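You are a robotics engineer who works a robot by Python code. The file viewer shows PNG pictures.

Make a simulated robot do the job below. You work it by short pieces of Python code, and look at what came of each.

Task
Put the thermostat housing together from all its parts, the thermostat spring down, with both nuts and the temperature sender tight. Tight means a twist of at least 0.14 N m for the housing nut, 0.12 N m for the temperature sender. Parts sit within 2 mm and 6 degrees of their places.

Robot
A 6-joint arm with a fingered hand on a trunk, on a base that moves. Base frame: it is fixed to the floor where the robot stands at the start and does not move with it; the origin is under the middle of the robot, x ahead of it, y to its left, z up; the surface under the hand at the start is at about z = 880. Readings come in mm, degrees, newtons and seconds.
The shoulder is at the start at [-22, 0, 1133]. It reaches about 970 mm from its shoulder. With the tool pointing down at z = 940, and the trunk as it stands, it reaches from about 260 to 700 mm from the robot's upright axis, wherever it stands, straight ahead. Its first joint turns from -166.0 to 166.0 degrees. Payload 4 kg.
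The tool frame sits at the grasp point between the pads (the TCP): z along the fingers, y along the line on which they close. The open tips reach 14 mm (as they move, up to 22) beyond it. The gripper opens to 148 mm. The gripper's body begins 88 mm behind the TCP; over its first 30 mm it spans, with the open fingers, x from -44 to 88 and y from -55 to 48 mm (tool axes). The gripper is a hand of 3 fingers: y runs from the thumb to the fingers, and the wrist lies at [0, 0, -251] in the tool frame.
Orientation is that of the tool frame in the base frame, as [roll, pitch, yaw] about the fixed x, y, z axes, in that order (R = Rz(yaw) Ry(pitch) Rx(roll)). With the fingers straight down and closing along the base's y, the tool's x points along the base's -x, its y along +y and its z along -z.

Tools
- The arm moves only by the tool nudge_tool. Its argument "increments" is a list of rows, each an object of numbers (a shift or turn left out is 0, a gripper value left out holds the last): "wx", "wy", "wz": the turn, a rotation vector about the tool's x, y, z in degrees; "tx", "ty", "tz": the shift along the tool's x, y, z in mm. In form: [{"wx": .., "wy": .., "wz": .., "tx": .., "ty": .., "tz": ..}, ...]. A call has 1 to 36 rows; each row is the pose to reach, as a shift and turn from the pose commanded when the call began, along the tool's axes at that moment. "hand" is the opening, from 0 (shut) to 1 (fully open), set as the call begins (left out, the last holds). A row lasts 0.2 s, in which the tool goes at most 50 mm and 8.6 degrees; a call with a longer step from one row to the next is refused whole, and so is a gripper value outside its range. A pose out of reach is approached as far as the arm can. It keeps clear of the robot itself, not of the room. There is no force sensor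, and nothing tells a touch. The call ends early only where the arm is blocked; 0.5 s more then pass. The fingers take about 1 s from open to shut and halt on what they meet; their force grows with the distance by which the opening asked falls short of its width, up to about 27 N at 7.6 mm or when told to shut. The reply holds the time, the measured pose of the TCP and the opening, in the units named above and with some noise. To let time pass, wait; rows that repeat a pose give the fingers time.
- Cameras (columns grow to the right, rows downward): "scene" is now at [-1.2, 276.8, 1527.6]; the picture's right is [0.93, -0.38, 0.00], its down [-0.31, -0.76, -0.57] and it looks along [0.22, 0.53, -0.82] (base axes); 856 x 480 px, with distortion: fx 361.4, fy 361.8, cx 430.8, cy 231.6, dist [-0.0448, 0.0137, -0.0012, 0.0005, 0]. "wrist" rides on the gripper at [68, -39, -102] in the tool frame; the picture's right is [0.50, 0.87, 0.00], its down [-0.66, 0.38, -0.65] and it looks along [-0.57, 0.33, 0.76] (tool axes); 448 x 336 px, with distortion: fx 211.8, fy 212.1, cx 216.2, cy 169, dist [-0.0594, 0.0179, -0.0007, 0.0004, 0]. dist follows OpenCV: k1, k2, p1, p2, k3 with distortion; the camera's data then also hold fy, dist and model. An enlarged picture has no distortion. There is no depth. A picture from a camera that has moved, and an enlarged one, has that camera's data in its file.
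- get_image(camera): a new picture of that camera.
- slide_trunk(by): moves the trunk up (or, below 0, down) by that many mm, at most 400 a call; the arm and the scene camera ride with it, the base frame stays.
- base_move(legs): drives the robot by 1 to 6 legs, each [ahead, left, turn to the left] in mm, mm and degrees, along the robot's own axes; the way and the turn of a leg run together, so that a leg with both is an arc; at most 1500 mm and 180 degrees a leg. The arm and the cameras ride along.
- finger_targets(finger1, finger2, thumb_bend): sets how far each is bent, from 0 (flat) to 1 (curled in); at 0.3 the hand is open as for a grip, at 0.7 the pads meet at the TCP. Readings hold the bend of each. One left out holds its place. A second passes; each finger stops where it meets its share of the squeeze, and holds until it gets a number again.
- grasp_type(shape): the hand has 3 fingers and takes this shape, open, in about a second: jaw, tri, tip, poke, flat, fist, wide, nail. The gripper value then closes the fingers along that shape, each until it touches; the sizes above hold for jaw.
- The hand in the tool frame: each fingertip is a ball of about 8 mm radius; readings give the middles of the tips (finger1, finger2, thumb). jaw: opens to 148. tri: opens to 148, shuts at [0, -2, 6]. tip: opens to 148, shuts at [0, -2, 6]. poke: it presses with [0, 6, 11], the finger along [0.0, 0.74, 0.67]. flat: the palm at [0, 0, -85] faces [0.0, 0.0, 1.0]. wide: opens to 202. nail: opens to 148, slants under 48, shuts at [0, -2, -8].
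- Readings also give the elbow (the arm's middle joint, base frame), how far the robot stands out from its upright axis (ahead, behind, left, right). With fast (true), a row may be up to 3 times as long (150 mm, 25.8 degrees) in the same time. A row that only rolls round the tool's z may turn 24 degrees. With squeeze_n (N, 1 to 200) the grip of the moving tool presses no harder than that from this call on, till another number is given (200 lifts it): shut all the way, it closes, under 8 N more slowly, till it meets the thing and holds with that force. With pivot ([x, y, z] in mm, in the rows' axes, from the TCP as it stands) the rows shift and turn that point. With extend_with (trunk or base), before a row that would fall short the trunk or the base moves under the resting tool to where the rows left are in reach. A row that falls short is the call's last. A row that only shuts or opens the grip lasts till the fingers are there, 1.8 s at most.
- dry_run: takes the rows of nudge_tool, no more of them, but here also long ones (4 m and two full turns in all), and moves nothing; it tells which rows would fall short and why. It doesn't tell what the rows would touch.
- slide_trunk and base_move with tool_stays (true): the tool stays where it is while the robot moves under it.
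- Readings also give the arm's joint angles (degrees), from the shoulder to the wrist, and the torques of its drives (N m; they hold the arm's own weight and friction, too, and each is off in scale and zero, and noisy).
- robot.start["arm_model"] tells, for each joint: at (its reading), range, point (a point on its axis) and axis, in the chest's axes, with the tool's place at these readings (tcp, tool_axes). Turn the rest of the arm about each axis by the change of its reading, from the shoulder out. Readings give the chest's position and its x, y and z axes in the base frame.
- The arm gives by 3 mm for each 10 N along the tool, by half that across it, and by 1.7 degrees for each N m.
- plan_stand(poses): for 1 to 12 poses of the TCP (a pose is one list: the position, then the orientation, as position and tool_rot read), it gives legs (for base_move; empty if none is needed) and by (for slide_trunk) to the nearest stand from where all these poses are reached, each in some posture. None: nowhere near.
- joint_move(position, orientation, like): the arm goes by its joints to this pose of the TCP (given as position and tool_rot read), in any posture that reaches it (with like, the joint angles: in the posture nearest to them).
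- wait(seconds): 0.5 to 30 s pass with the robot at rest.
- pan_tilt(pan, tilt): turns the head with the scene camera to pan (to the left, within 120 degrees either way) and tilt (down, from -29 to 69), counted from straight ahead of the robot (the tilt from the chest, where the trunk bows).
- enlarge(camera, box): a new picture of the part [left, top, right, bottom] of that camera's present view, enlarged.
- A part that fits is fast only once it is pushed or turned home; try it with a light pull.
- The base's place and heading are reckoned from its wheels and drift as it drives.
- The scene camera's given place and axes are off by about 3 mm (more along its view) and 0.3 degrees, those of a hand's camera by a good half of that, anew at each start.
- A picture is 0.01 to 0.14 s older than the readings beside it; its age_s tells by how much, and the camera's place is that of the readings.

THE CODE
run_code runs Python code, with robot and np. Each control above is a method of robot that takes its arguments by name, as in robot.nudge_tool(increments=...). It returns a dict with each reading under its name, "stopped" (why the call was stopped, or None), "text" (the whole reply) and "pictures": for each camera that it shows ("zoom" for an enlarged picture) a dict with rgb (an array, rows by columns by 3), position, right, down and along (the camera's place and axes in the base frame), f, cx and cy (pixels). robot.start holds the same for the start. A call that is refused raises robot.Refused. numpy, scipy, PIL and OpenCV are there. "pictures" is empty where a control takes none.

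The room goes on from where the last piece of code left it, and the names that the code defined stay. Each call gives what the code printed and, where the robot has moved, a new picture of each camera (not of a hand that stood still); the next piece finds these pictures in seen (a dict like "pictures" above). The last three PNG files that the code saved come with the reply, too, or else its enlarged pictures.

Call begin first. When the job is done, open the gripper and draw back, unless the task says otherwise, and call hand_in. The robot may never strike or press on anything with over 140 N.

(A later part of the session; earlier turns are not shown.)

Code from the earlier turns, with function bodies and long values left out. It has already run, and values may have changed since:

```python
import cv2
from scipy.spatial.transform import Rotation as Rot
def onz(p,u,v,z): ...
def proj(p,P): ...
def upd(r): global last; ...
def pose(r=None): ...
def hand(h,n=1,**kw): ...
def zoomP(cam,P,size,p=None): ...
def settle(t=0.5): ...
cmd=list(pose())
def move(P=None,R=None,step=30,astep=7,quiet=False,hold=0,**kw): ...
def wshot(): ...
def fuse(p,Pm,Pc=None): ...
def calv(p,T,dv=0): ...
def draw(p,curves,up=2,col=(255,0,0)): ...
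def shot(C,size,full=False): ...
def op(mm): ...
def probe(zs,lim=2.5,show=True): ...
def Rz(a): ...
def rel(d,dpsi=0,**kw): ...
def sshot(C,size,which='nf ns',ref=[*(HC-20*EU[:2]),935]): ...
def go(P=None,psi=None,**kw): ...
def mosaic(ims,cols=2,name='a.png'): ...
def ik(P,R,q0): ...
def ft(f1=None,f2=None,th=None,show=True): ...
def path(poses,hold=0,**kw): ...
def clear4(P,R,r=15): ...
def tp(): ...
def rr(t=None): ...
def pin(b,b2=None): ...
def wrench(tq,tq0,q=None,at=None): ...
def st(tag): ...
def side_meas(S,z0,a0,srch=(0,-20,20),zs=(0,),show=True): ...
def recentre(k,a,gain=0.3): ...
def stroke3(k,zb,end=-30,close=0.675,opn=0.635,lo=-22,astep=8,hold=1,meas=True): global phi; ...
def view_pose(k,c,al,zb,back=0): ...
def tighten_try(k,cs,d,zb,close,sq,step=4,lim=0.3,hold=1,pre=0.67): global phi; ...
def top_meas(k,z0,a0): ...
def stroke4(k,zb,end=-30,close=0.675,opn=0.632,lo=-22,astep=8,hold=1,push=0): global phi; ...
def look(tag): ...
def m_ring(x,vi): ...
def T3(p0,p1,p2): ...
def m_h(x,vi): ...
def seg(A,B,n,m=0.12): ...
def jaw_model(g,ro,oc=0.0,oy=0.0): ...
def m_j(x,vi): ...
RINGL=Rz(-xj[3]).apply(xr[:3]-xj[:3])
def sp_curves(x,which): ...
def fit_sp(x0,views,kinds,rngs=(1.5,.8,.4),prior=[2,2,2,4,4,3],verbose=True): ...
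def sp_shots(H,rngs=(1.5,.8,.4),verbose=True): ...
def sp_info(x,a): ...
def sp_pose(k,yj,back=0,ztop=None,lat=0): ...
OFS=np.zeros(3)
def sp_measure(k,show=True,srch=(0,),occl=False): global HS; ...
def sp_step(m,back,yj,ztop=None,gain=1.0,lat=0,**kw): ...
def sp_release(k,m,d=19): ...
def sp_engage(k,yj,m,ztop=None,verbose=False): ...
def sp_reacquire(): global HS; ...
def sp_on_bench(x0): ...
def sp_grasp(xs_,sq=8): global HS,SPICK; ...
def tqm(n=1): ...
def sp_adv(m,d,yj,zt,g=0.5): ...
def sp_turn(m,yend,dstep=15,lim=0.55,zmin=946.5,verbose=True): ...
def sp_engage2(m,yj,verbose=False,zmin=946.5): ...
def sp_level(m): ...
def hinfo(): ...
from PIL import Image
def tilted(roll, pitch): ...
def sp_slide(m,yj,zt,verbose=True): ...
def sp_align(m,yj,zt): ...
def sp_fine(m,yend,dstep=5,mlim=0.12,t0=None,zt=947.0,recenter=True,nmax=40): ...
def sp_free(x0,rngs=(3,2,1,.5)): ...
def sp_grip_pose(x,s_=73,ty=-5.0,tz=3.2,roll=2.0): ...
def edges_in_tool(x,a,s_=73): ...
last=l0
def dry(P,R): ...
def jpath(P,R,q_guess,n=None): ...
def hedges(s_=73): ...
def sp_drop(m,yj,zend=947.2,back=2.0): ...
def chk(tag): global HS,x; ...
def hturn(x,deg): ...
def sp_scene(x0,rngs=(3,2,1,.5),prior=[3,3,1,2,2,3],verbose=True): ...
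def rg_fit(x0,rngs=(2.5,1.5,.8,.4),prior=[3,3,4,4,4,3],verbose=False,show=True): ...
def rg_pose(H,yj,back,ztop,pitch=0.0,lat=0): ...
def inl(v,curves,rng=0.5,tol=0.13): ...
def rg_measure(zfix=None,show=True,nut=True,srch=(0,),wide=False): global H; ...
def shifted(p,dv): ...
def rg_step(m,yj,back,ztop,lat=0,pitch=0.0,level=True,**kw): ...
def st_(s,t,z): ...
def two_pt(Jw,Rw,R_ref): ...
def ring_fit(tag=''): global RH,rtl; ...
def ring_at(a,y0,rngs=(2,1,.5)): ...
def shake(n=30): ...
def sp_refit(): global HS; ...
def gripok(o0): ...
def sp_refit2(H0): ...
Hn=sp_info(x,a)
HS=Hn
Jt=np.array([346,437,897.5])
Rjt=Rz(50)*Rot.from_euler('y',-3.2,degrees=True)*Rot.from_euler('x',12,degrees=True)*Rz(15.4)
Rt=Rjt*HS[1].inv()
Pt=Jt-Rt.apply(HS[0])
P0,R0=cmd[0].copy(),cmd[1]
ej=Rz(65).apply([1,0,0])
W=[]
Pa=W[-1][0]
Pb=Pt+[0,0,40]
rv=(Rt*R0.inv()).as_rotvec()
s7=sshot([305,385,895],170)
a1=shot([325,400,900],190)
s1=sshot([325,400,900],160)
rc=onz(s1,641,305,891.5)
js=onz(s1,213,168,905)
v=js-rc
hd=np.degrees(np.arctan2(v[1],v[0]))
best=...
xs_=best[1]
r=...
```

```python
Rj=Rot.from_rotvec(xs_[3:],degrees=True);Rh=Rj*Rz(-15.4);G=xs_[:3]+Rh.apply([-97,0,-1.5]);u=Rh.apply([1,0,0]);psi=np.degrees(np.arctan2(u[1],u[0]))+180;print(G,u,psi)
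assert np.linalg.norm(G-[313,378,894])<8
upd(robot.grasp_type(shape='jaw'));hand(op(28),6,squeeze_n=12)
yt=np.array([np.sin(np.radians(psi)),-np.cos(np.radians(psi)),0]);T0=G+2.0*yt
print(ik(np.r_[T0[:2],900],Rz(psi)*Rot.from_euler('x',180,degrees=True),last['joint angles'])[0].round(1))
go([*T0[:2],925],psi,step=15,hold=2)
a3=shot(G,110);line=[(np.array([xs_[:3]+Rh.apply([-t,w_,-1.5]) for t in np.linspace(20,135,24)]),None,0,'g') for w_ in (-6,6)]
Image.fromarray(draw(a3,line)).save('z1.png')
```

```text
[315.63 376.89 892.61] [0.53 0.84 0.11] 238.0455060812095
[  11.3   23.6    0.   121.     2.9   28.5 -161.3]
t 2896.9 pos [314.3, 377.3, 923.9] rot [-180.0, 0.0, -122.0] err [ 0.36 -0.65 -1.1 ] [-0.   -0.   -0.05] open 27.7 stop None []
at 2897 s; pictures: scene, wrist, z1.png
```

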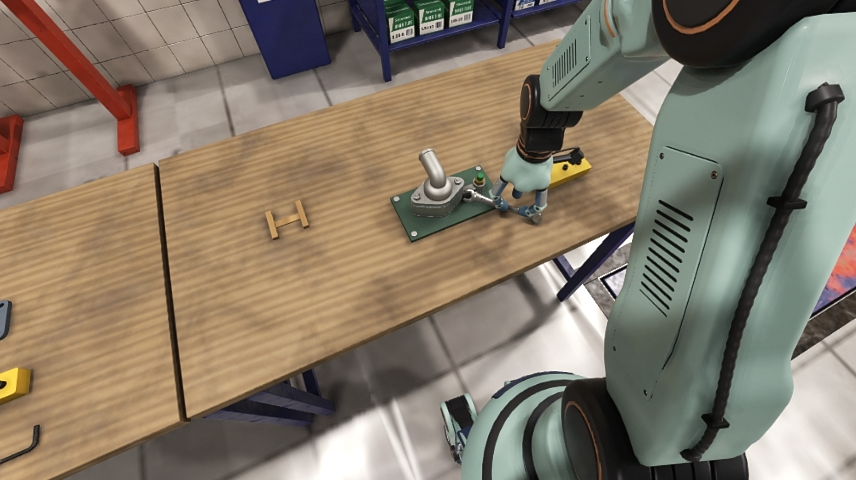

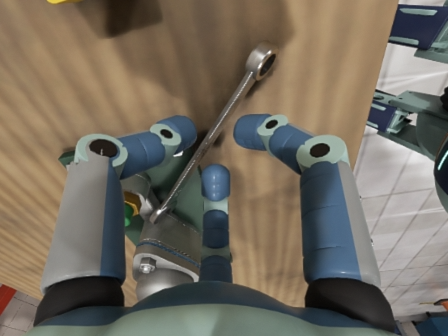

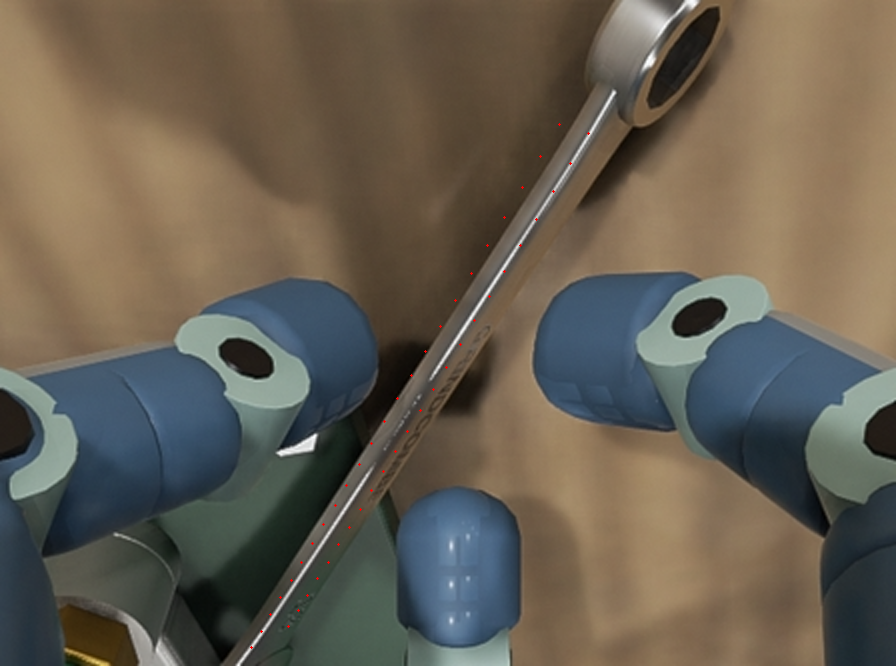

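```python
o=probe([910,903,900.5,899],lim=1.2)
r=hand(0,8,squeeze_n=12);print(r['opening'],r['fingertips'],r['joint torques'])
uh=np.array([u[0],u[1],0])
rel(-3*uh+1*yt+[0,0,4],step=2,quiet=True);rel(-5*uh+4*yt+[0,0,6],step=3,hold=2)
print(last['opening'],last['fingertips'])
s3=sshot([330,400,905],150);Image.fromarray(s3['rgb']).save('z2.png')
```

```text
910 [314.6, 377.1, 907.7] -2.3 [-15.29  -3.28  -0.15  -0.05] [5.6 5.4 5.8] 27.7
903 [314.4, 377.8, 901.6] -1.4 [-14.73  -3.21  -0.21  -0.03] [5.6 5.4 5.8] 27.7
900.5 [313.7, 376.0, 899.1] -1.4 [-14.95  -3.09  -0.19   0.  ] [5.6 5.4 5.8] 27.7
899 [314.7, 377.3, 897.9] -1.1 [-15.05  -3.33  -0.19  -0.04] [5.6 5.4 5.8] 27.7
7.1 [[6.6, 3.5, 3.3], [-4.2, 2.9, 3.7], [0.2, -10.1, 4.7]] [0.95, -15.21, -0.04, -3.73, -0.09, -0.08, -0.04]
t 2903.4 pos [306.3, 373.3, 907.1] rot [-180.0, 0.0, -122.0] err [ 0.81 -0.55 -1.9 ] [-0.   -0.   -0.05] open 7.1 stop None []
7.1 [[6.6, 3.5, 3.3], [-4.2, 2.9, 3.7], [0.2, -10.1, 4.7]]
at 2903 s; pictures: scene, wrist, z2.png
```

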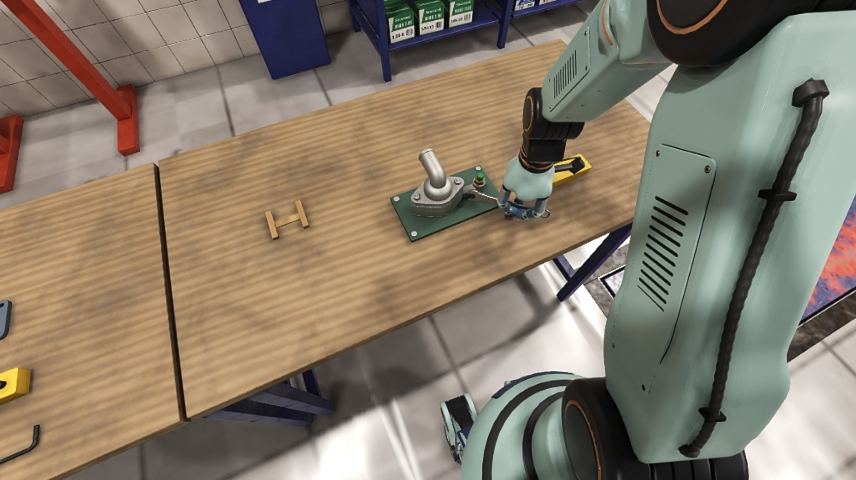

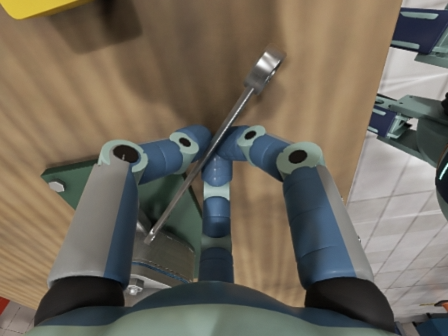

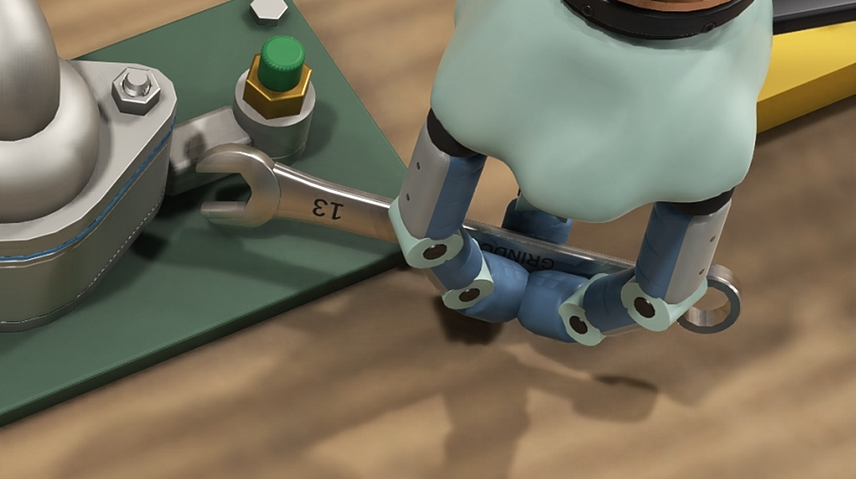

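```python
print(ik(np.array([274.2,376.6,899]),Rz(228)*Rot.from_euler('x',180,degrees=True),last['joint angles'])[0].round(1))
go([274.2,376.6,910],228,step=8,hold=1);assert 4<last['opening']<9
o=probe([905,903,901.5,900.3,899.3,898.3,897.3],lim=0.9)
rel([0,0,1.0],quiet=True,hold=1)
for h in (13,21): hand(op(h),3)
go([*cmd[0][:2],909],228,step=3,quiet=True);r=hand(op(32),4)
ey=cmd[1].apply([0,1,0]);ims=[shot([290,390,892],170)['rgb']]
rel(-ey*4,step=2,quiet=True,hold=1)
for i in range(3):
    rel(-ey*4,step=1.5,quiet=True,hold=2);print(last['joint torques']);ims.append(shot([290,390,892],170)['rgb'])
mosaic(ims)
```

```text
[  12.6   20.3    0.   128.4    3.7   24.4 -153.4]
t 2904.7 pos [274.7, 375.5, 908.8] rot [-179.9, -0.2, -131.9] err [ 0.5 -1.1 -1.2] [-0.22  0.06  0.1 ] open 7.1 stop None []
905 [275.7, 375.8, 904.0] -1.0 [-13.64  -2.97  -0.14  -0.06] [3.3 3.7 4.7] 7.1
903 [275.0, 375.2, 901.2] -1.8 [-13.88  -2.83  -0.12  -0.06] [3.3 3.7 4.7] 7.1
901.5 [275.5, 377.0, 900.6] -0.9 [-14.04  -3.07  -0.1   -0.04] [3.3 3.7 4.7] 7.1
900.3 [273.7, 376.4, 899.5] -0.8 [-13.95  -2.96  -0.12  -0.02] [3.3 3.7 4.7] 7.1
899.3 [275.6, 375.3, 897.5] -1.8 [-13.88  -2.88  -0.11  -0.04] [3.3 3.7 4.7] 7.1
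898.3 [273.5, 375.8, 898.1] -0.2 [-14.    -2.94  -0.11  -0.05] [3.3 3.7 4.7] 7.1
897.3 [274.9, 375.8, 895.6] -1.7 [-14.    -2.84  -0.07  -0.05] [3.3 3.7 4.7] 7.1
[0.89, -13.72, -0.04, -3.28, -0.1, -0.1, 0.01]
[0.79, -13.81, 0.11, -3.09, -0.11, -0.11, -0.02]
[0.83, -14.03, 0.0, -3.3, -0.09, -0.13, -0.02]
at 2918 s; pictures: scene, wrist, a.png
```

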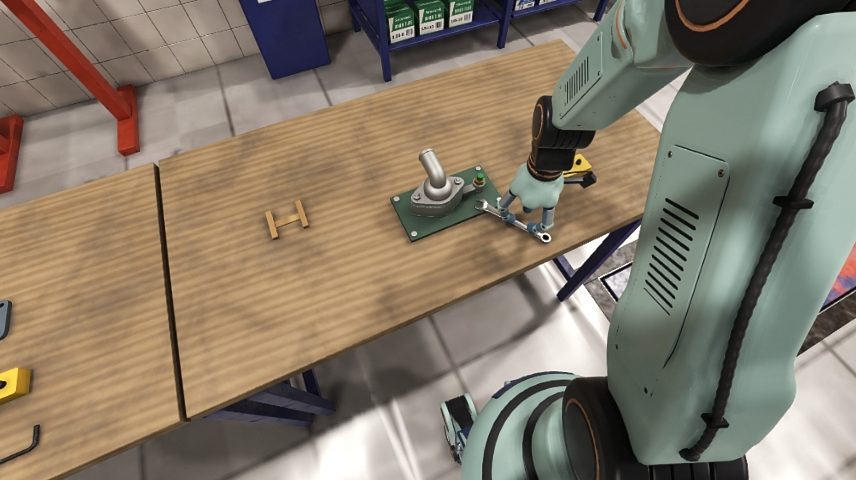

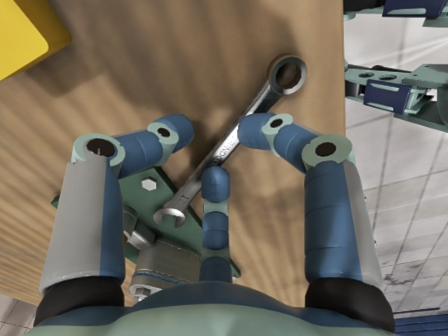

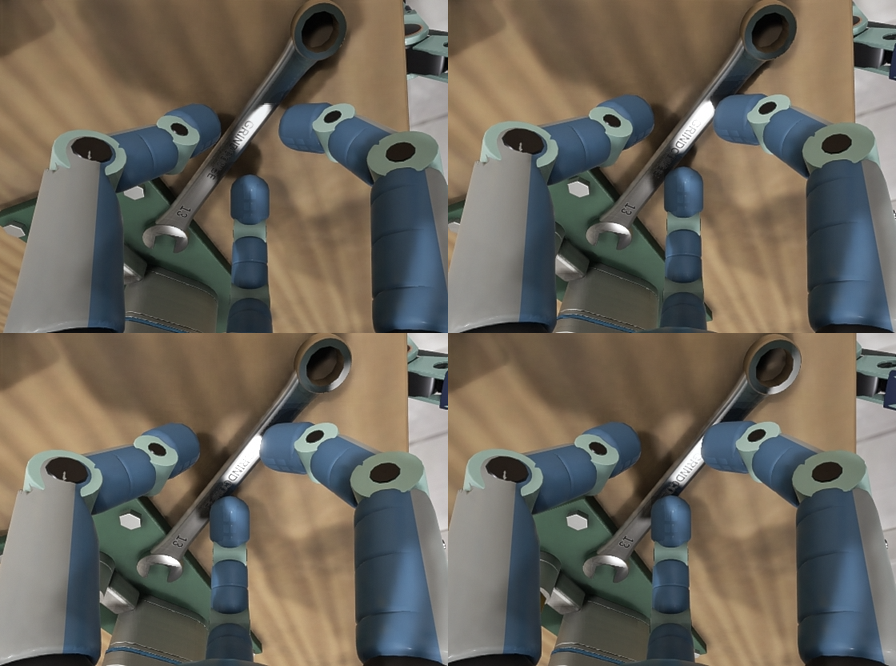

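```python
go([293,384,925],228,step=8,hold=1)
r=upd(robot.finger_targets(finger1=0.645,finger2=0.645,thumb_bend=0.61));r=upd(robot.finger_targets(finger1=0.645,finger2=0.645,thumb_bend=0.61));print(r['fingertips'])
pw=wshot();pw=calv(pw,fuse(pw,pose()[0],cmd[0]));Image.fromarray(pw['rgb']).save('z1.png')
js=np.array([349,436,894.4]);R0j=Rz(48)*Rot.from_euler('y',-3.3,degrees=True)*Rz(15.4);print(proj(pw,[js,js+R0j.apply(RINGL)]))
```

```text
t 2919.1 pos [293.3, 384.3, 925.2] rot [-179.8, -0.1, -131.8] err [0.3 0.3 0.2] [-0.21 -0.08  0.2 ] open 31.3 stop None []
[[17.0, 9.0, 5.9], [-17.3, 9.5, 5.3], [0.4, -25.3, 6.2]]
[[167.83 190.37]
 [273.74  18.04]]
at 2921 s; pictures: scene, wrist, z1.png
```

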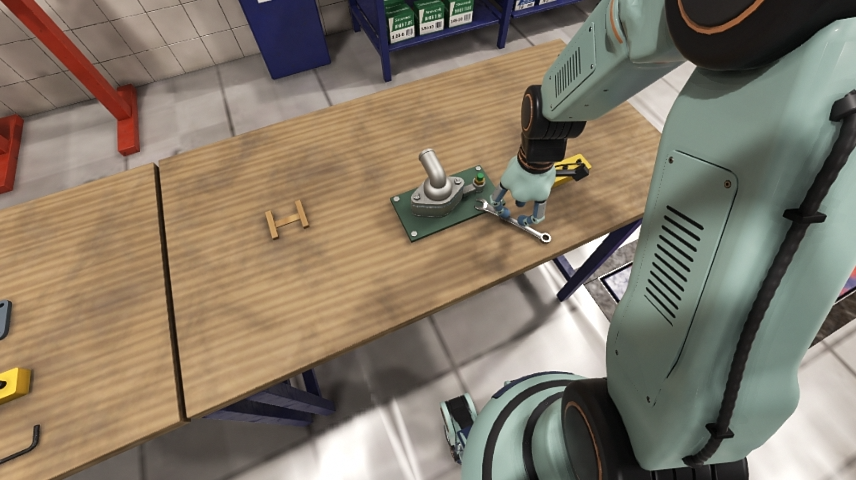

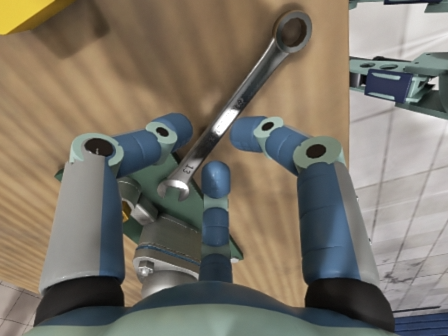

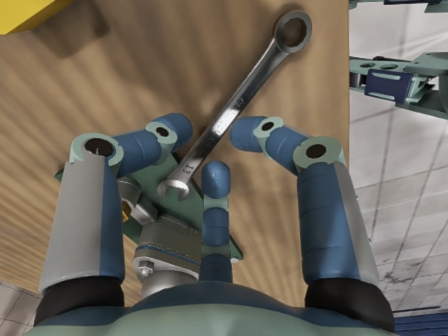

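```python
import inspect
rc=onz(pw,(292,31),889.6) if onz.__code__.co_argcount==3 else onz(pw,292,31,889.6)
js=onz(pw,(172,190),894.4) if onz.__code__.co_argcount==3 else onz(pw,172,190,894.4)
print(rc,js,np.linalg.norm(rc-js))
from PIL import Image
Image.fromarray(pw['rgb']).resize((896,672)).save('pw.png')
s=robot.get_image(camera='scene')['pictures']['scene']
z=zoomP('scene',[293,384,930],260,s);Image.fromarray(z['rgb']).save('sc.png')
```

```text
[238.45 332.41 889.6 ] [345.06 436.3  894.4 ] 148.94016913722467
at 2921 s; pictures: pw.png, sc.png
```

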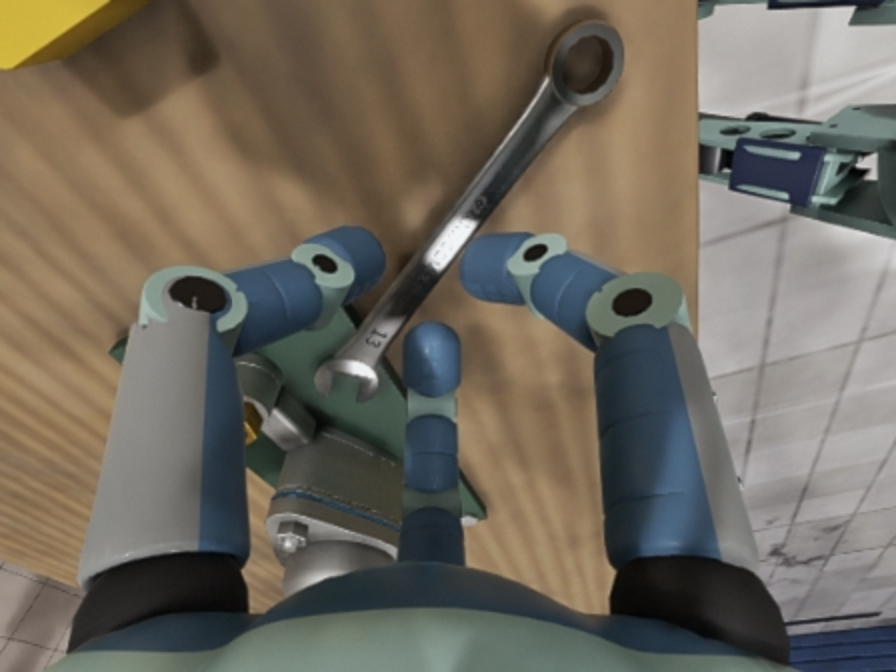

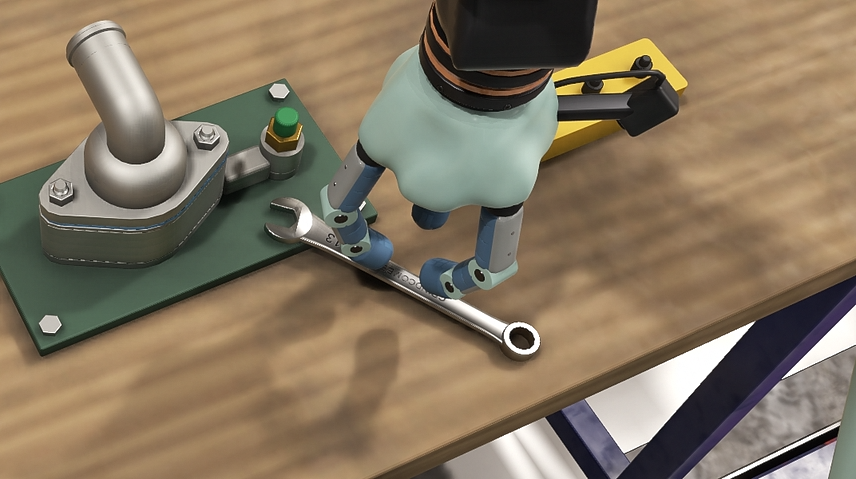

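```python
e=js-rc; yaw=np.degrees(np.arctan2(e[1],e[0]))
print(RINGL,yaw)
x0=np.r_[js,(Rz(yaw)*Rot.from_euler('y',-2.7,degrees=True)*Rz(15.4)).as_rotvec(degrees=True)]
xs,a,b=sp_free(x0,rngs=(4,3,2,1,.5))
mosaic([draw(a,sp_curves(xs,'j')),draw(b,sp_curves(xs,'r'))])
print(inl(a,sp_curves(xs,'j')),inl(b,sp_curves(xs,'r'),.6,.2))
```

```text
[-145.04   40.      4.05] 44.25839537280422
fit [344.88 438.78 895.45   0.99  -0.49   0.17] n 120 med mm 0.046
[344.88 438.78 895.45] [-0.6 -3.7 59.8] ring [237.4 333.5 889.7]
41 65
at 2921 s; pictures: a.png
```

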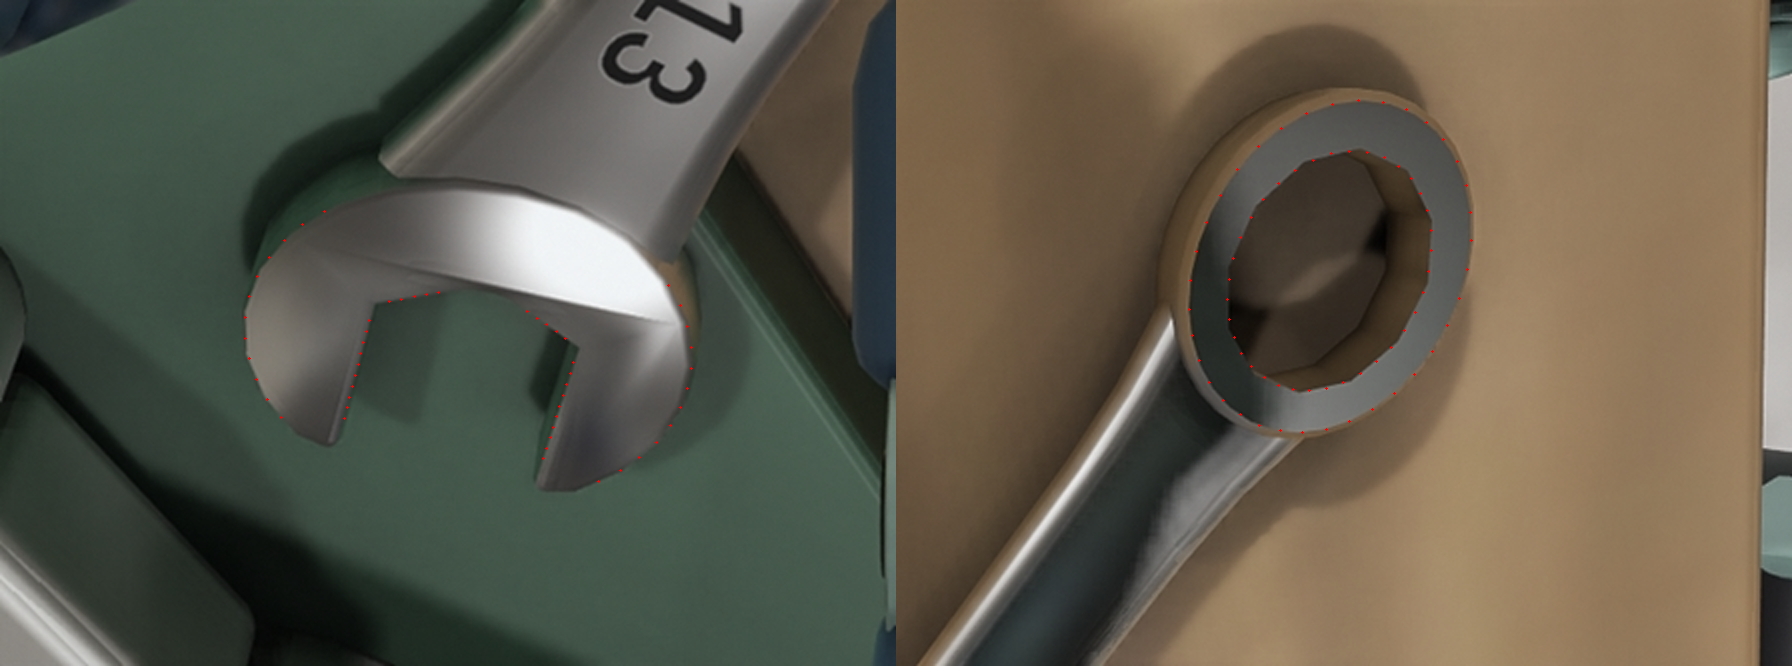

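```python
P,R=sp_grip_pose(xs,s_=74,ty=-6.5,tz=5.4,roll=0.0)
print(P,R.as_euler('xyz',degrees=True))
for t in ([17,9,5.6],[-17,9,5.6],[0,-25,6]): print((P+R.apply(t)).round(1))
print(cmd[0],cmd[1].as_euler('xyz',degrees=True),OFS)
```

```text
[287.41 391.55 894.56] [ 179.63    3.74 -135.59]
[269.2 386.4 887.9]
[293.5 410.1 890.1]
[305.2 374.  888.4]
[293. 384. 925.] [ 180.    0. -132.] [0. 0. 0.]
at 2921 s; pictures: none, as the robot has not moved
```

```python
assert np.linalg.norm(P[:2]-cmd[0][:2])<15
move(P+[0,0,20],R,step=8,quiet=True)
move(P+[0,0,6],R,step=4,hold=2)
xs2,a,b=sp_free(xs,rngs=(2,1,.5))
print(edges_in_tool(xs2,a,74),last['fingertips'])
mosaic([cv2.resize(a['full']['rgb'],None,fx=2,fy=2)],cols=1)
```

```text
t 2923.1 pos [286.3, 391.1, 899.9] rot [179.8, 4.0, -135.5] err [-1.11 -0.45 -0.66] [ 0.06 -0.3   0.08] open 23.0 stop None []
fit [344.3  439.01 895.41  -0.04  -0.15  -0.02] n 109 med mm 0.049
[344.3  439.01 895.41] [-0.8 -3.7 59.8] ring [236.8 333.8 889.4]
[array([ -0.5, -11.5,  10.8]), array([-0.5,  0.5, 10.8])] [[17.0, 9.0, 5.9], [-17.3, 9.5, 5.3], [0.4, -25.3, 6.2]]
at 2923 s; pictures: scene, wrist, a.png
```

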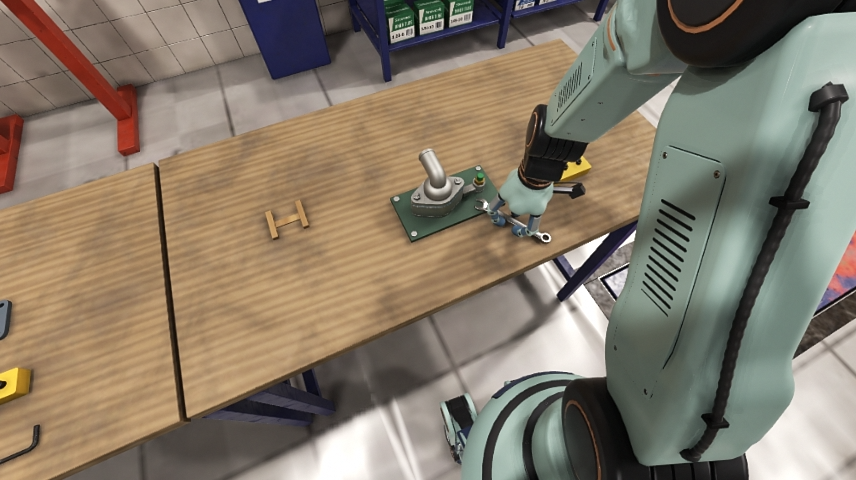

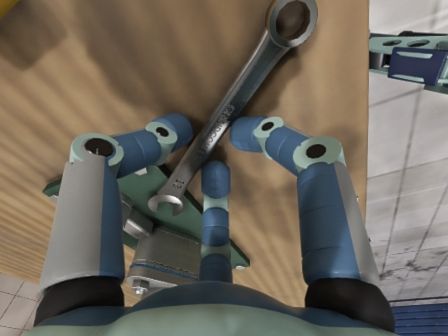

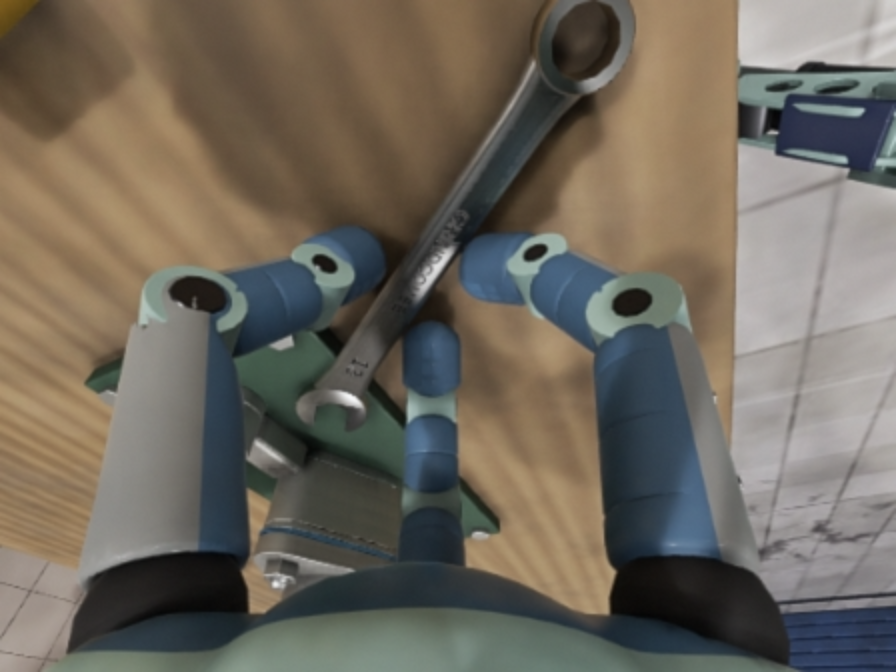

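```python
o=probe([P[2]+3,P[2]+1.5,P[2]+0.5],lim=0.9)
xs2,a,b=sp_free(xs2,rngs=(1.5,1,.5))
print(edges_in_tool(xs2,a,74),last['fingertips'])
```

```text
897.6 [287.4, 390.6, 895.3] -2.3 [-14.22  -2.88  -0.16  -0.06] [5.9 5.3 6.2] 23.0
896.1 [287.2, 390.5, 895.4] -0.7 [-12.89  -2.73  -0.17   0.  ] [5.8 5.3 6.2] 22.9
fit [344.89 439.28 895.19   0.14   0.09   0.05] n 110 med mm 0.044
[344.89 439.28 895.19] [-0.6 -3.8 59.9] ring [237.5 334.  889.1]
[array([ -0.9, -11.6,   7.4]), array([-1. ,  0.4,  7.3])] [[16.0, 8.9, 5.8], [-17.3, 9.5, 5.3], [0.4, -25.3, 6.2]]
at 2924 s; pictures: scene, wrist, 5462_zoom.png, 5463_zoom.png
```

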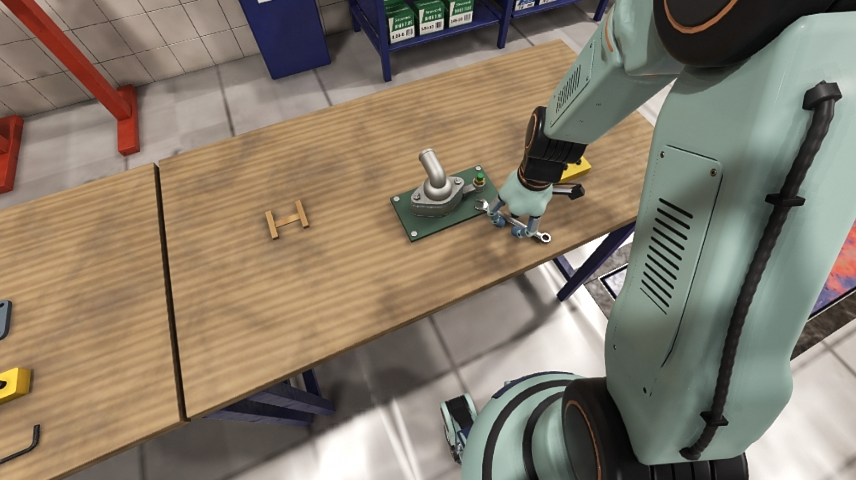

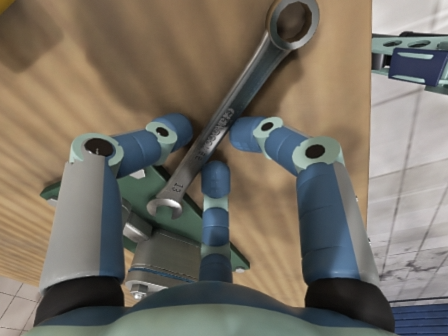

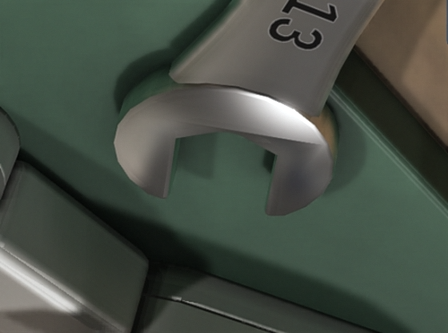

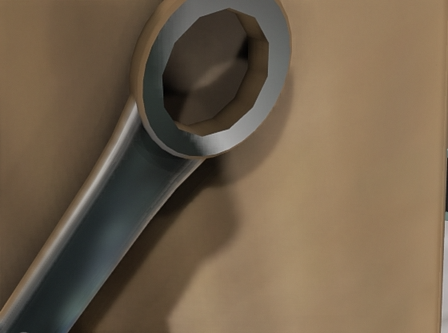

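```python
F1=cmd[0]+cmd[1].apply([17,9,5.8])
Dp=Rot.from_rotvec(cmd[1].apply([0,1,0])*1.0,degrees=True)
test=[(sg,(Rot.from_rotvec(cmd[1].apply([0,1,0])*sg*2.0,degrees=True)).apply(cmd[1].apply([-34,0,0]))[2]) for sg in (1,-1)]
sg=min(test,key=lambda t:t[1])[0]
D=Rot.from_rotvec(cmd[1].apply([0,1,0])*sg*2.0,degrees=True)
Pn=F1+D.apply(cmd[0]-F1)+cmd[1].apply([-4,0,0])*[1,1,0]+[0,0,-0.3]
move(Pn+[0,0,1.5],D*cmd[1],astep=1,step=2,hold=1);move(Pn,None,hold=2)
xs2,a,b=sp_free(xs2,rngs=(1.5,1,.5))
for s_ in (53,70,87): print(s_,edges_in_tool(xs2,a,s_))
print(last['fingertips'],last['joint torques'])
```

```text
t 2925.7 pos [291.7, 392.8, 895.0] rot [179.8, 1.9, -135.4] err [ 1.27 -1.71 -1.68] [-0.   -0.23  0.17] open 26.9 stop None []
t 2926.8 pos [291.6, 393.9, 894.1] rot [-180.0, 1.8, -135.5] err [ 1.17 -0.61 -1.08] [-0.22 -0.3   0.06] open 30.3 stop None []
fit [344.48 439.81 895.27  -0.09   0.04   0.05] n 99 med mm 0.037
[344.48 439.81 895.27] [-0.7 -3.7 59.9] ring [237.2 334.4 889.5]
53 [array([-17.6, -10.9,   5.3]), array([-17.6,   1.1,   5.2])]
70 [array([ -0.6, -10.9,   5.8]), array([-0.6,  1.1,  5.8])]
87 [array([ 16.4, -10.8,   6.4]), array([16.4,  1.2,  6.3])]
[[21.2, 13.7, 4.7], [-17.3, 9.5, 5.3], [0.4, -25.3, 6.2]] [0.06, -13.02, 0.02, -2.03, 0.01, -0.03, 0.02]
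at 2927 s; pictures: scene, wrist, 5468_zoom.png, 5469_zoom.png
```

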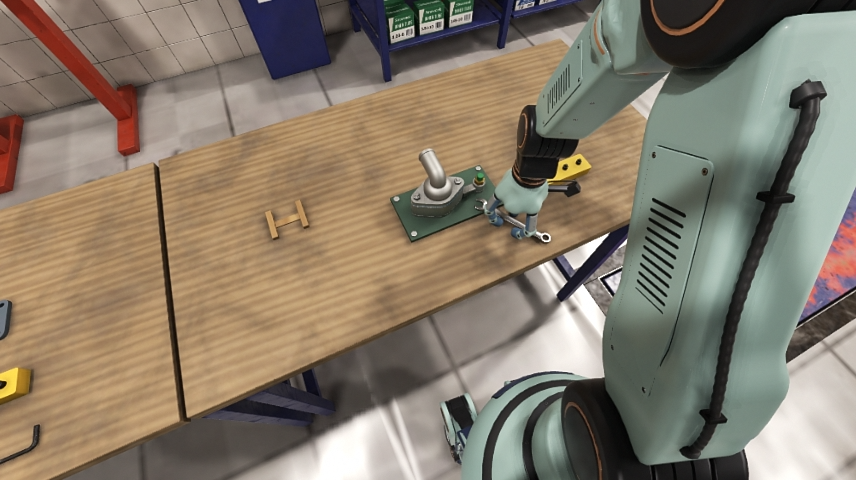

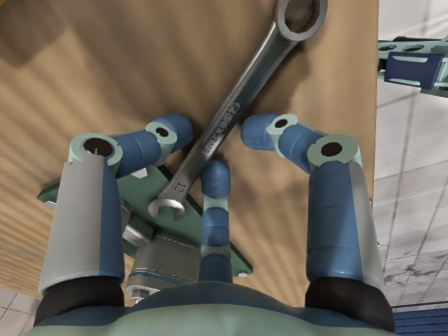

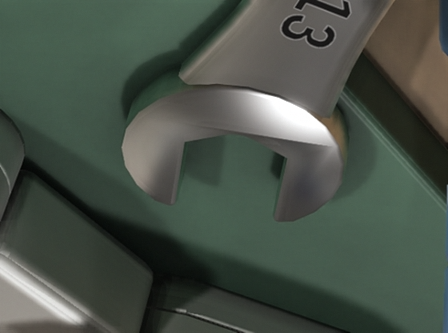

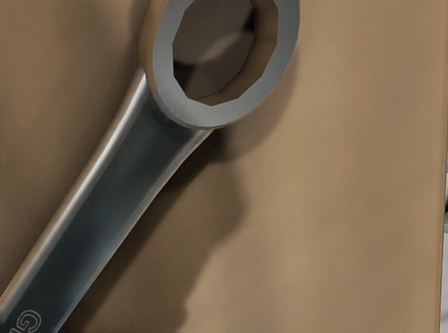

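```python
rel([0,0,3],hold=3);print(last['fingertips'])
ft(0.645,0.645,0.61);print(last['fingertips'])
xs2,a,b=sp_free(xs2,rngs=(1.5,1,.5))
for s_ in (53,70,87): print(s_,edges_in_tool(xs2,a,s_))
```

```text
t 2927.6 pos [290.9, 393.9, 896.2] rot [179.8, 1.8, -135.4] err [ 0.47 -0.61 -1.98] [-0.07 -0.16  0.17] open 31.5 stop None []
[[23.4, 15.9, 5.2], [-17.3, 9.5, 5.3], [0.4, -25.3, 6.2]]
t 2928.5 bend [0.64, 0.64, 0.61] [[20.1, -0.0, 6.4], [19.7, 0.4, 5.3], [25.3, 0.4, 6.2]] 23.4
[[17.4, 10.0, 6.4], [-17.3, 9.5, 5.3], [0.4, -25.3, 6.2]]
fit [344.68 438.86 895.41  -0.06  -0.04   0.01] n 97 med mm 0.039
[344.68 438.86 895.41] [-0.7 -3.7 59.9] ring [237.4 333.4 889.6]
53 [array([-17.4, -11.7,   7.3]), array([-17.4,   0.3,   7.3])]
70 [array([ -0.4, -11.7,   7.9]), array([-0.4,  0.3,  7.8])]
87 [array([ 16.6, -11.7,   8.4]), array([16.6,  0.3,  8.4])]
at 2929 s; pictures: scene, wrist, 5474_zoom.png, 5475_zoom.png
```

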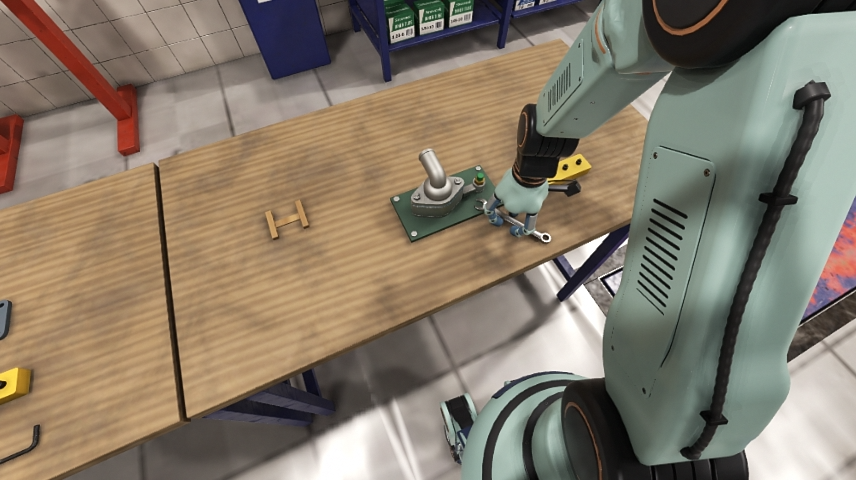

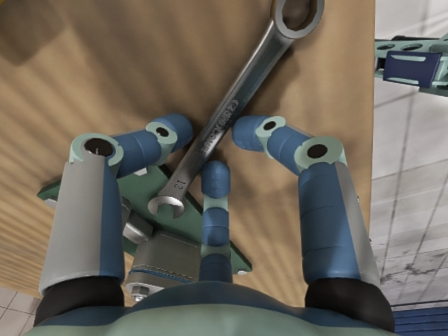

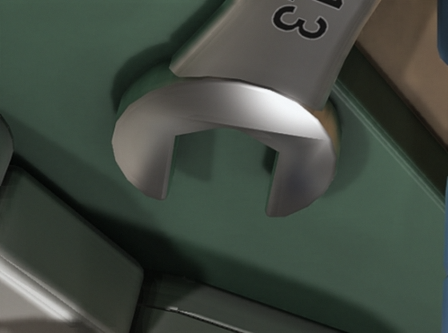

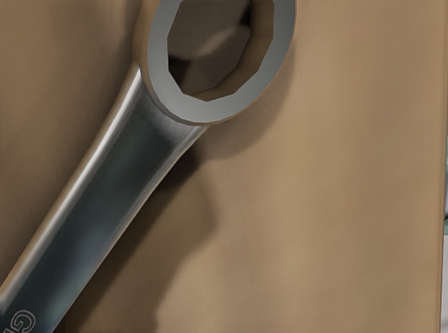

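```python
r=rel([0,0,-1.2],hold=2,squeeze_n=200)
r=rel([0,0,-1.0],hold=2);print(last['fingertips'],last['joint torques'])
xs2,a,b=sp_free(xs2,rngs=(1.5,1,.5))
for s_ in (53,70,87): print(s_,edges_in_tool(xs2,a,s_))
```

```text
t 2929.5 pos [291.6, 394.6, 895.8] rot [179.8, 1.8, -135.4] err [ 1.17  0.09 -1.18] [-0.07 -0.16  0.17] open 23.0 stop None []
t 2930.6 pos [290.3, 393.8, 894.7] rot [179.8, 1.9, -135.4] err [-0.13 -0.71 -1.28] [-0.   -0.23  0.17] open 23.8 stop None []
[[17.0, 10.9, 6.2], [-17.3, 9.5, 5.3], [0.4, -25.3, 6.2]] [0.58, -13.76, 0.07, -2.69, -0.05, 0.08, 0.02]
fit [344.87 439.26 894.88  -0.03   0.03  -0.04] n 94 med mm 0.034
[344.87 439.26 894.88] [-0.7 -3.6 59.9] ring [237.5 333.9 889.2]
53 [array([-17.5, -11.7,   5.7]), array([-17.5,   0.3,   5.6])]
70 [array([ -0.5, -11.7,   6.2]), array([-0.5,  0.3,  6.2])]
87 [array([ 16.5, -11.6,   6.7]), array([16.5,  0.4,  6.7])]
at 2931 s; pictures: scene, wrist, 5480_zoom.png, 5481_zoom.png
```

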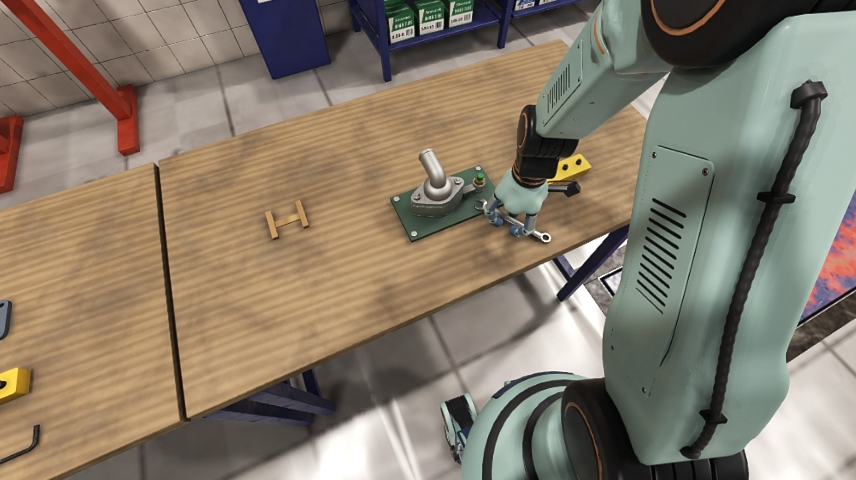

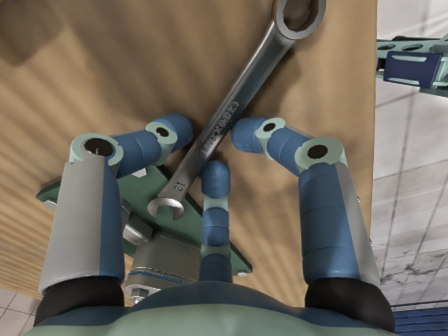

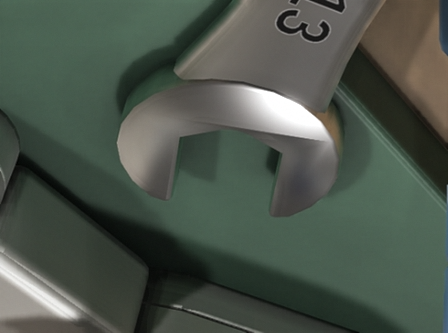

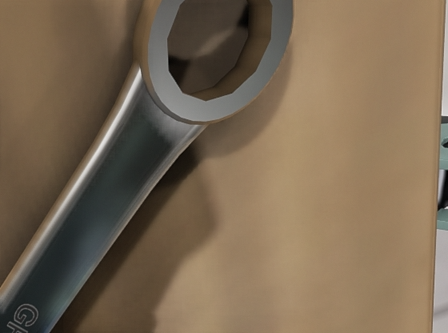

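```python
for th in (0.635,0.65,0.66,0.67):
    ft(th=th,show=False);print(th,last['fingertips'],last['bend'],last['opening'])
xs2,a,b=sp_free(xs2,rngs=(2,1.5,1,.5))
for s_ in (53,70,87): print(s_,edges_in_tool(xs2,a,s_))
HS=sp_info(xs2,a)
```

```text
0.635 [[18.4, 9.7, 5.5], [-17.3, 9.5, 5.3], [-0.2, -21.5, 5.7]] [0.63, 0.64, 0.63] 19.9
0.65 [[18.1, 9.2, 6.1], [-16.9, 8.3, 6.1], [-0.5, -17.8, 5.0]] [0.63, 0.64, 0.63] 18.1
0.66 [[19.3, 5.2, 5.5], [-18.0, 2.8, 6.2], [-0.2, -23.6, 4.6]] [0.64, 0.65, 0.61] 18.7
0.67 [[20.2, 8.4, 5.8], [-15.8, 8.6, 6.9], [0.4, -16.5, 7.6]] [0.63, 0.64, 0.67] 16.8
fit [345.73 438.56 894.52  -0.18   0.11  -0.62] n 62 med mm 0.058
[345.73 438.56 894.52] [-0.7 -3.4 59.3] ring [237.3 334.3 889.4]
53 [array([-17.5, -12.4,   6.9]), array([-17.7,  -0.4,   6.8])]
70 [array([ -0.5, -12.2,   7.3]), array([-0.7, -0.2,  7.3])]
87 [array([ 16.5, -12. ,   7.8]), array([16.3, -0. ,  7.8])]
jaw [345.73 438.56 894.52] rpy [-0.7 -3.4 59.3] | in tool [-70.53  -6.99   3.87] [  -0.4   -1.6 -165.2]
at 2936 s; pictures: scene, wrist, 5488_zoom.png, 5489_zoom.png
```

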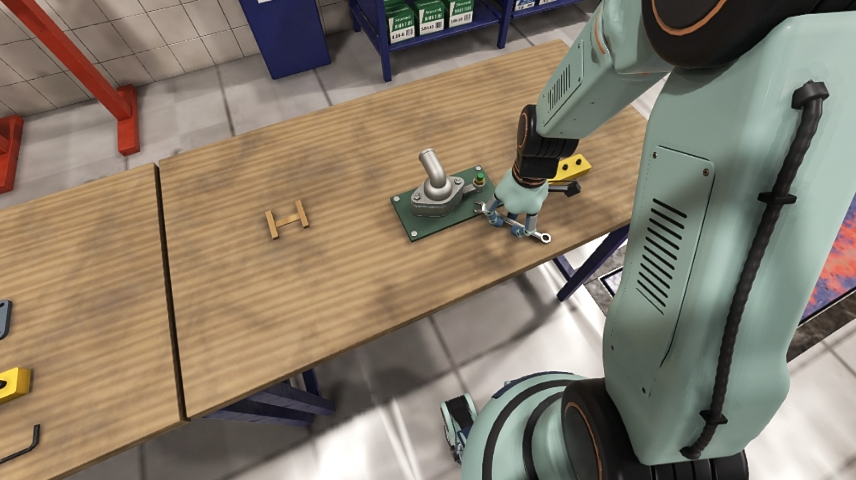

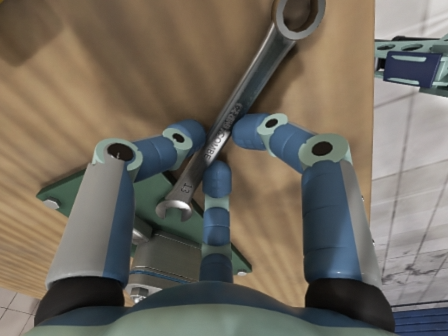

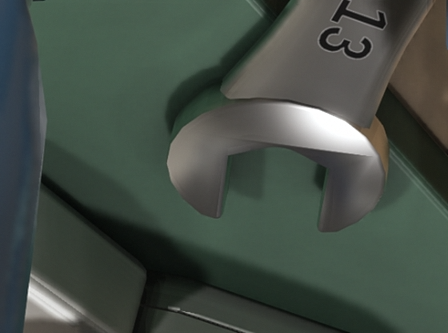

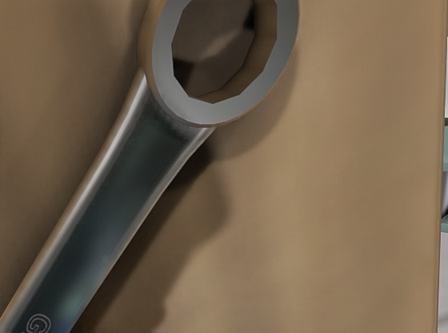

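```python
for i in range(8):
    r=settle(0.5);print(r['time_s'],r['fingertips'],r['bend'],r['opening'],r['position'],r['joint torques'])
```

```text
2936.3 [[13.1, 9.2, 7.0], [-18.0, 5.6, 4.8], [-0.1, -17.4, 8.1]] [0.65, 0.64, 0.66] 15.6 [290.8, 394.1, 897.6] [-0.34, -11.88, 0.0, -2.16, 0.13, -0.09, 0.01]
2936.8 [[21.5, 8.6, 5.8], [-13.4, 16.1, 6.9], [0.5, -15.8, 6.9]] [0.62, 0.63, 0.67] 17.7 [291.6, 393.9, 896.0] [1.06, -12.44, -0.03, -1.61, -0.25, 0.44, -0.04]
2937.3 [[13.1, 15.6, 6.7], [-21.9, 3.6, 3.6], [0.9, -17.5, 6.8]] [0.64, 0.63, 0.67] 19.1 [290.5, 393.8, 896.3] [0.89, -11.69, -0.05, -2.4, -0.02, -0.02, 0.01]
2937.8 [[10.2, 12.3, 6.0], [-18.2, 7.8, 5.5], [0.0, -16.2, 7.0]] [0.66, 0.64, 0.67] 14.9 [290.8, 393.6, 896.0] [0.5, -12.62, 0.02, -1.68, 0.06, 0.04, -0.03]
2938.3 [[26.7, 5.3, 4.0], [-14.4, 13.3, 6.1], [0.0, -16.2, 7.0]] [0.61, 0.64, 0.67] 19.2 [290.9, 393.5, 896.0] [0.35, -12.76, -0.07, -1.86, -0.1, 0.13, 0.03]
2938.9 [[6.9, 18.2, 5.8], [-25.2, 3.5, 4.2], [0.0, -16.2, 7.0]] [0.66, 0.62, 0.67] 19.6 [290.8, 393.5, 896.0] [0.9, -12.36, 0.01, -2.32, 0.14, -0.01, -0.03]
2939.4 [[20.3, 7.7, 6.6], [-8.6, 14.8, 7.1], [0.0, -16.2, 7.0]] [0.62, 0.66, 0.67] 16.5 [290.7, 393.5, 895.9] [0.31, -12.4, 0.12, -2.03, -0.03, -0.01, 0.0]
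2939.9 [[17.7, 11.6, 6.6], [-20.0, 9.0, 4.8], [0.0, -16.2, 7.0]] [0.62, 0.63, 0.67] 18.8 [290.4, 393.9, 896.0] [0.78, -12.3, -0.09, -2.56, 0.02, -0.14, -0.04]
at 2940 s; pictures: scene, wrist
```

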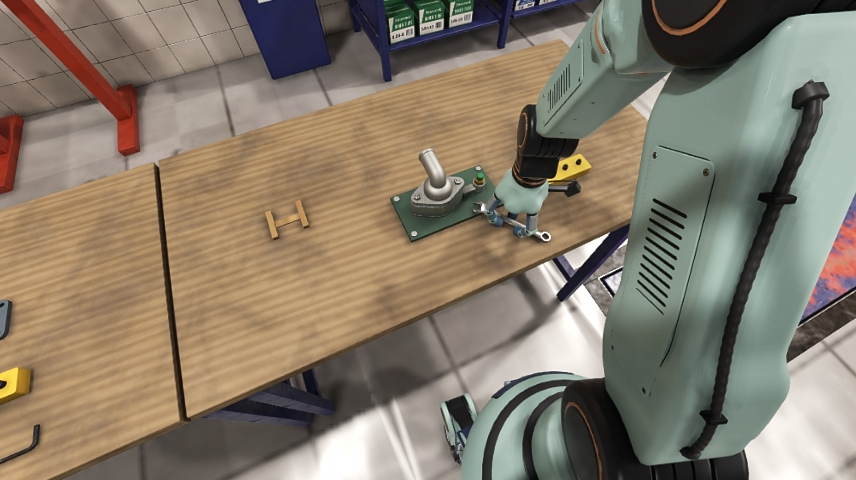

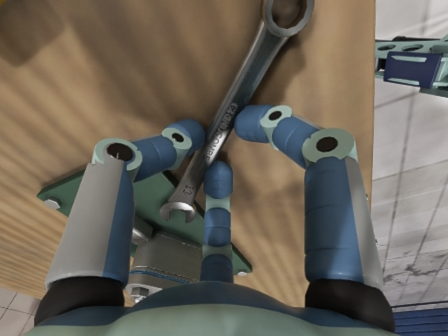

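```python
ft(0.61,0.61,0.6,show=False);print(last['fingertips'])
rel([0,0,8],hold=2)
for i in range(3):
    r=settle(0.5);print(r['time_s'],r['fingertips'],r['bend'],r['opening'],r['position'],r['joint torques'])
xs2,a,b=sp_free(xs2,rngs=(4,3,2,1.5,1,.5))
mosaic([draw(a,sp_curves(xs2,'j')),draw(b,sp_curves(xs2,'r'))])
```

```text
[[12.2, 17.9, 6.7], [-21.0, 10.8, 5.2], [-0.1, -29.0, 5.6]]
t 2942.3 pos [291.4, 394.0, 902.9] rot [179.8, 1.9, -135.5] err [ 0.97 -0.51 -1.08] [-0.01 -0.23  0.07] open 29.5 stop None []
2942.8 [[21.2, 11.3, 6.9], [-22.6, 12.2, 5.4], [-1.0, -27.5, 5.9]] [0.61, 0.61, 0.6] 29.3 [291.4, 394.0, 902.8] [0.83, -13.87, -0.07, -3.09, -0.07, -0.1, -0.03]
2943.3 [[21.2, 11.3, 6.9], [-22.6, 12.2, 5.4], [-1.0, -27.5, 5.9]] [0.61, 0.61, 0.6] 29.3 [291.4, 394.0, 902.8] [0.7, -13.83, -0.1, -3.12, -0.06, -0.07, -0.01]
2943.8 [[21.2, 11.3, 6.9], [-22.6, 12.2, 5.4], [-1.0, -27.5, 5.9]] [0.61, 0.61, 0.6] 29.3 [291.4, 394.0, 902.8] [0.77, -13.8, -0.04, -3.11, -0.1, -0.08, -0.02]
fit [348.7  437.62 895.73   0.25  -0.45  -0.72] n 78 med mm 0.076
[348.7  437.62 895.73] [-1.  -3.9 58.6] ring [239.  334.8 889.3]
at 2944 s; pictures: scene, wrist, a.png
```

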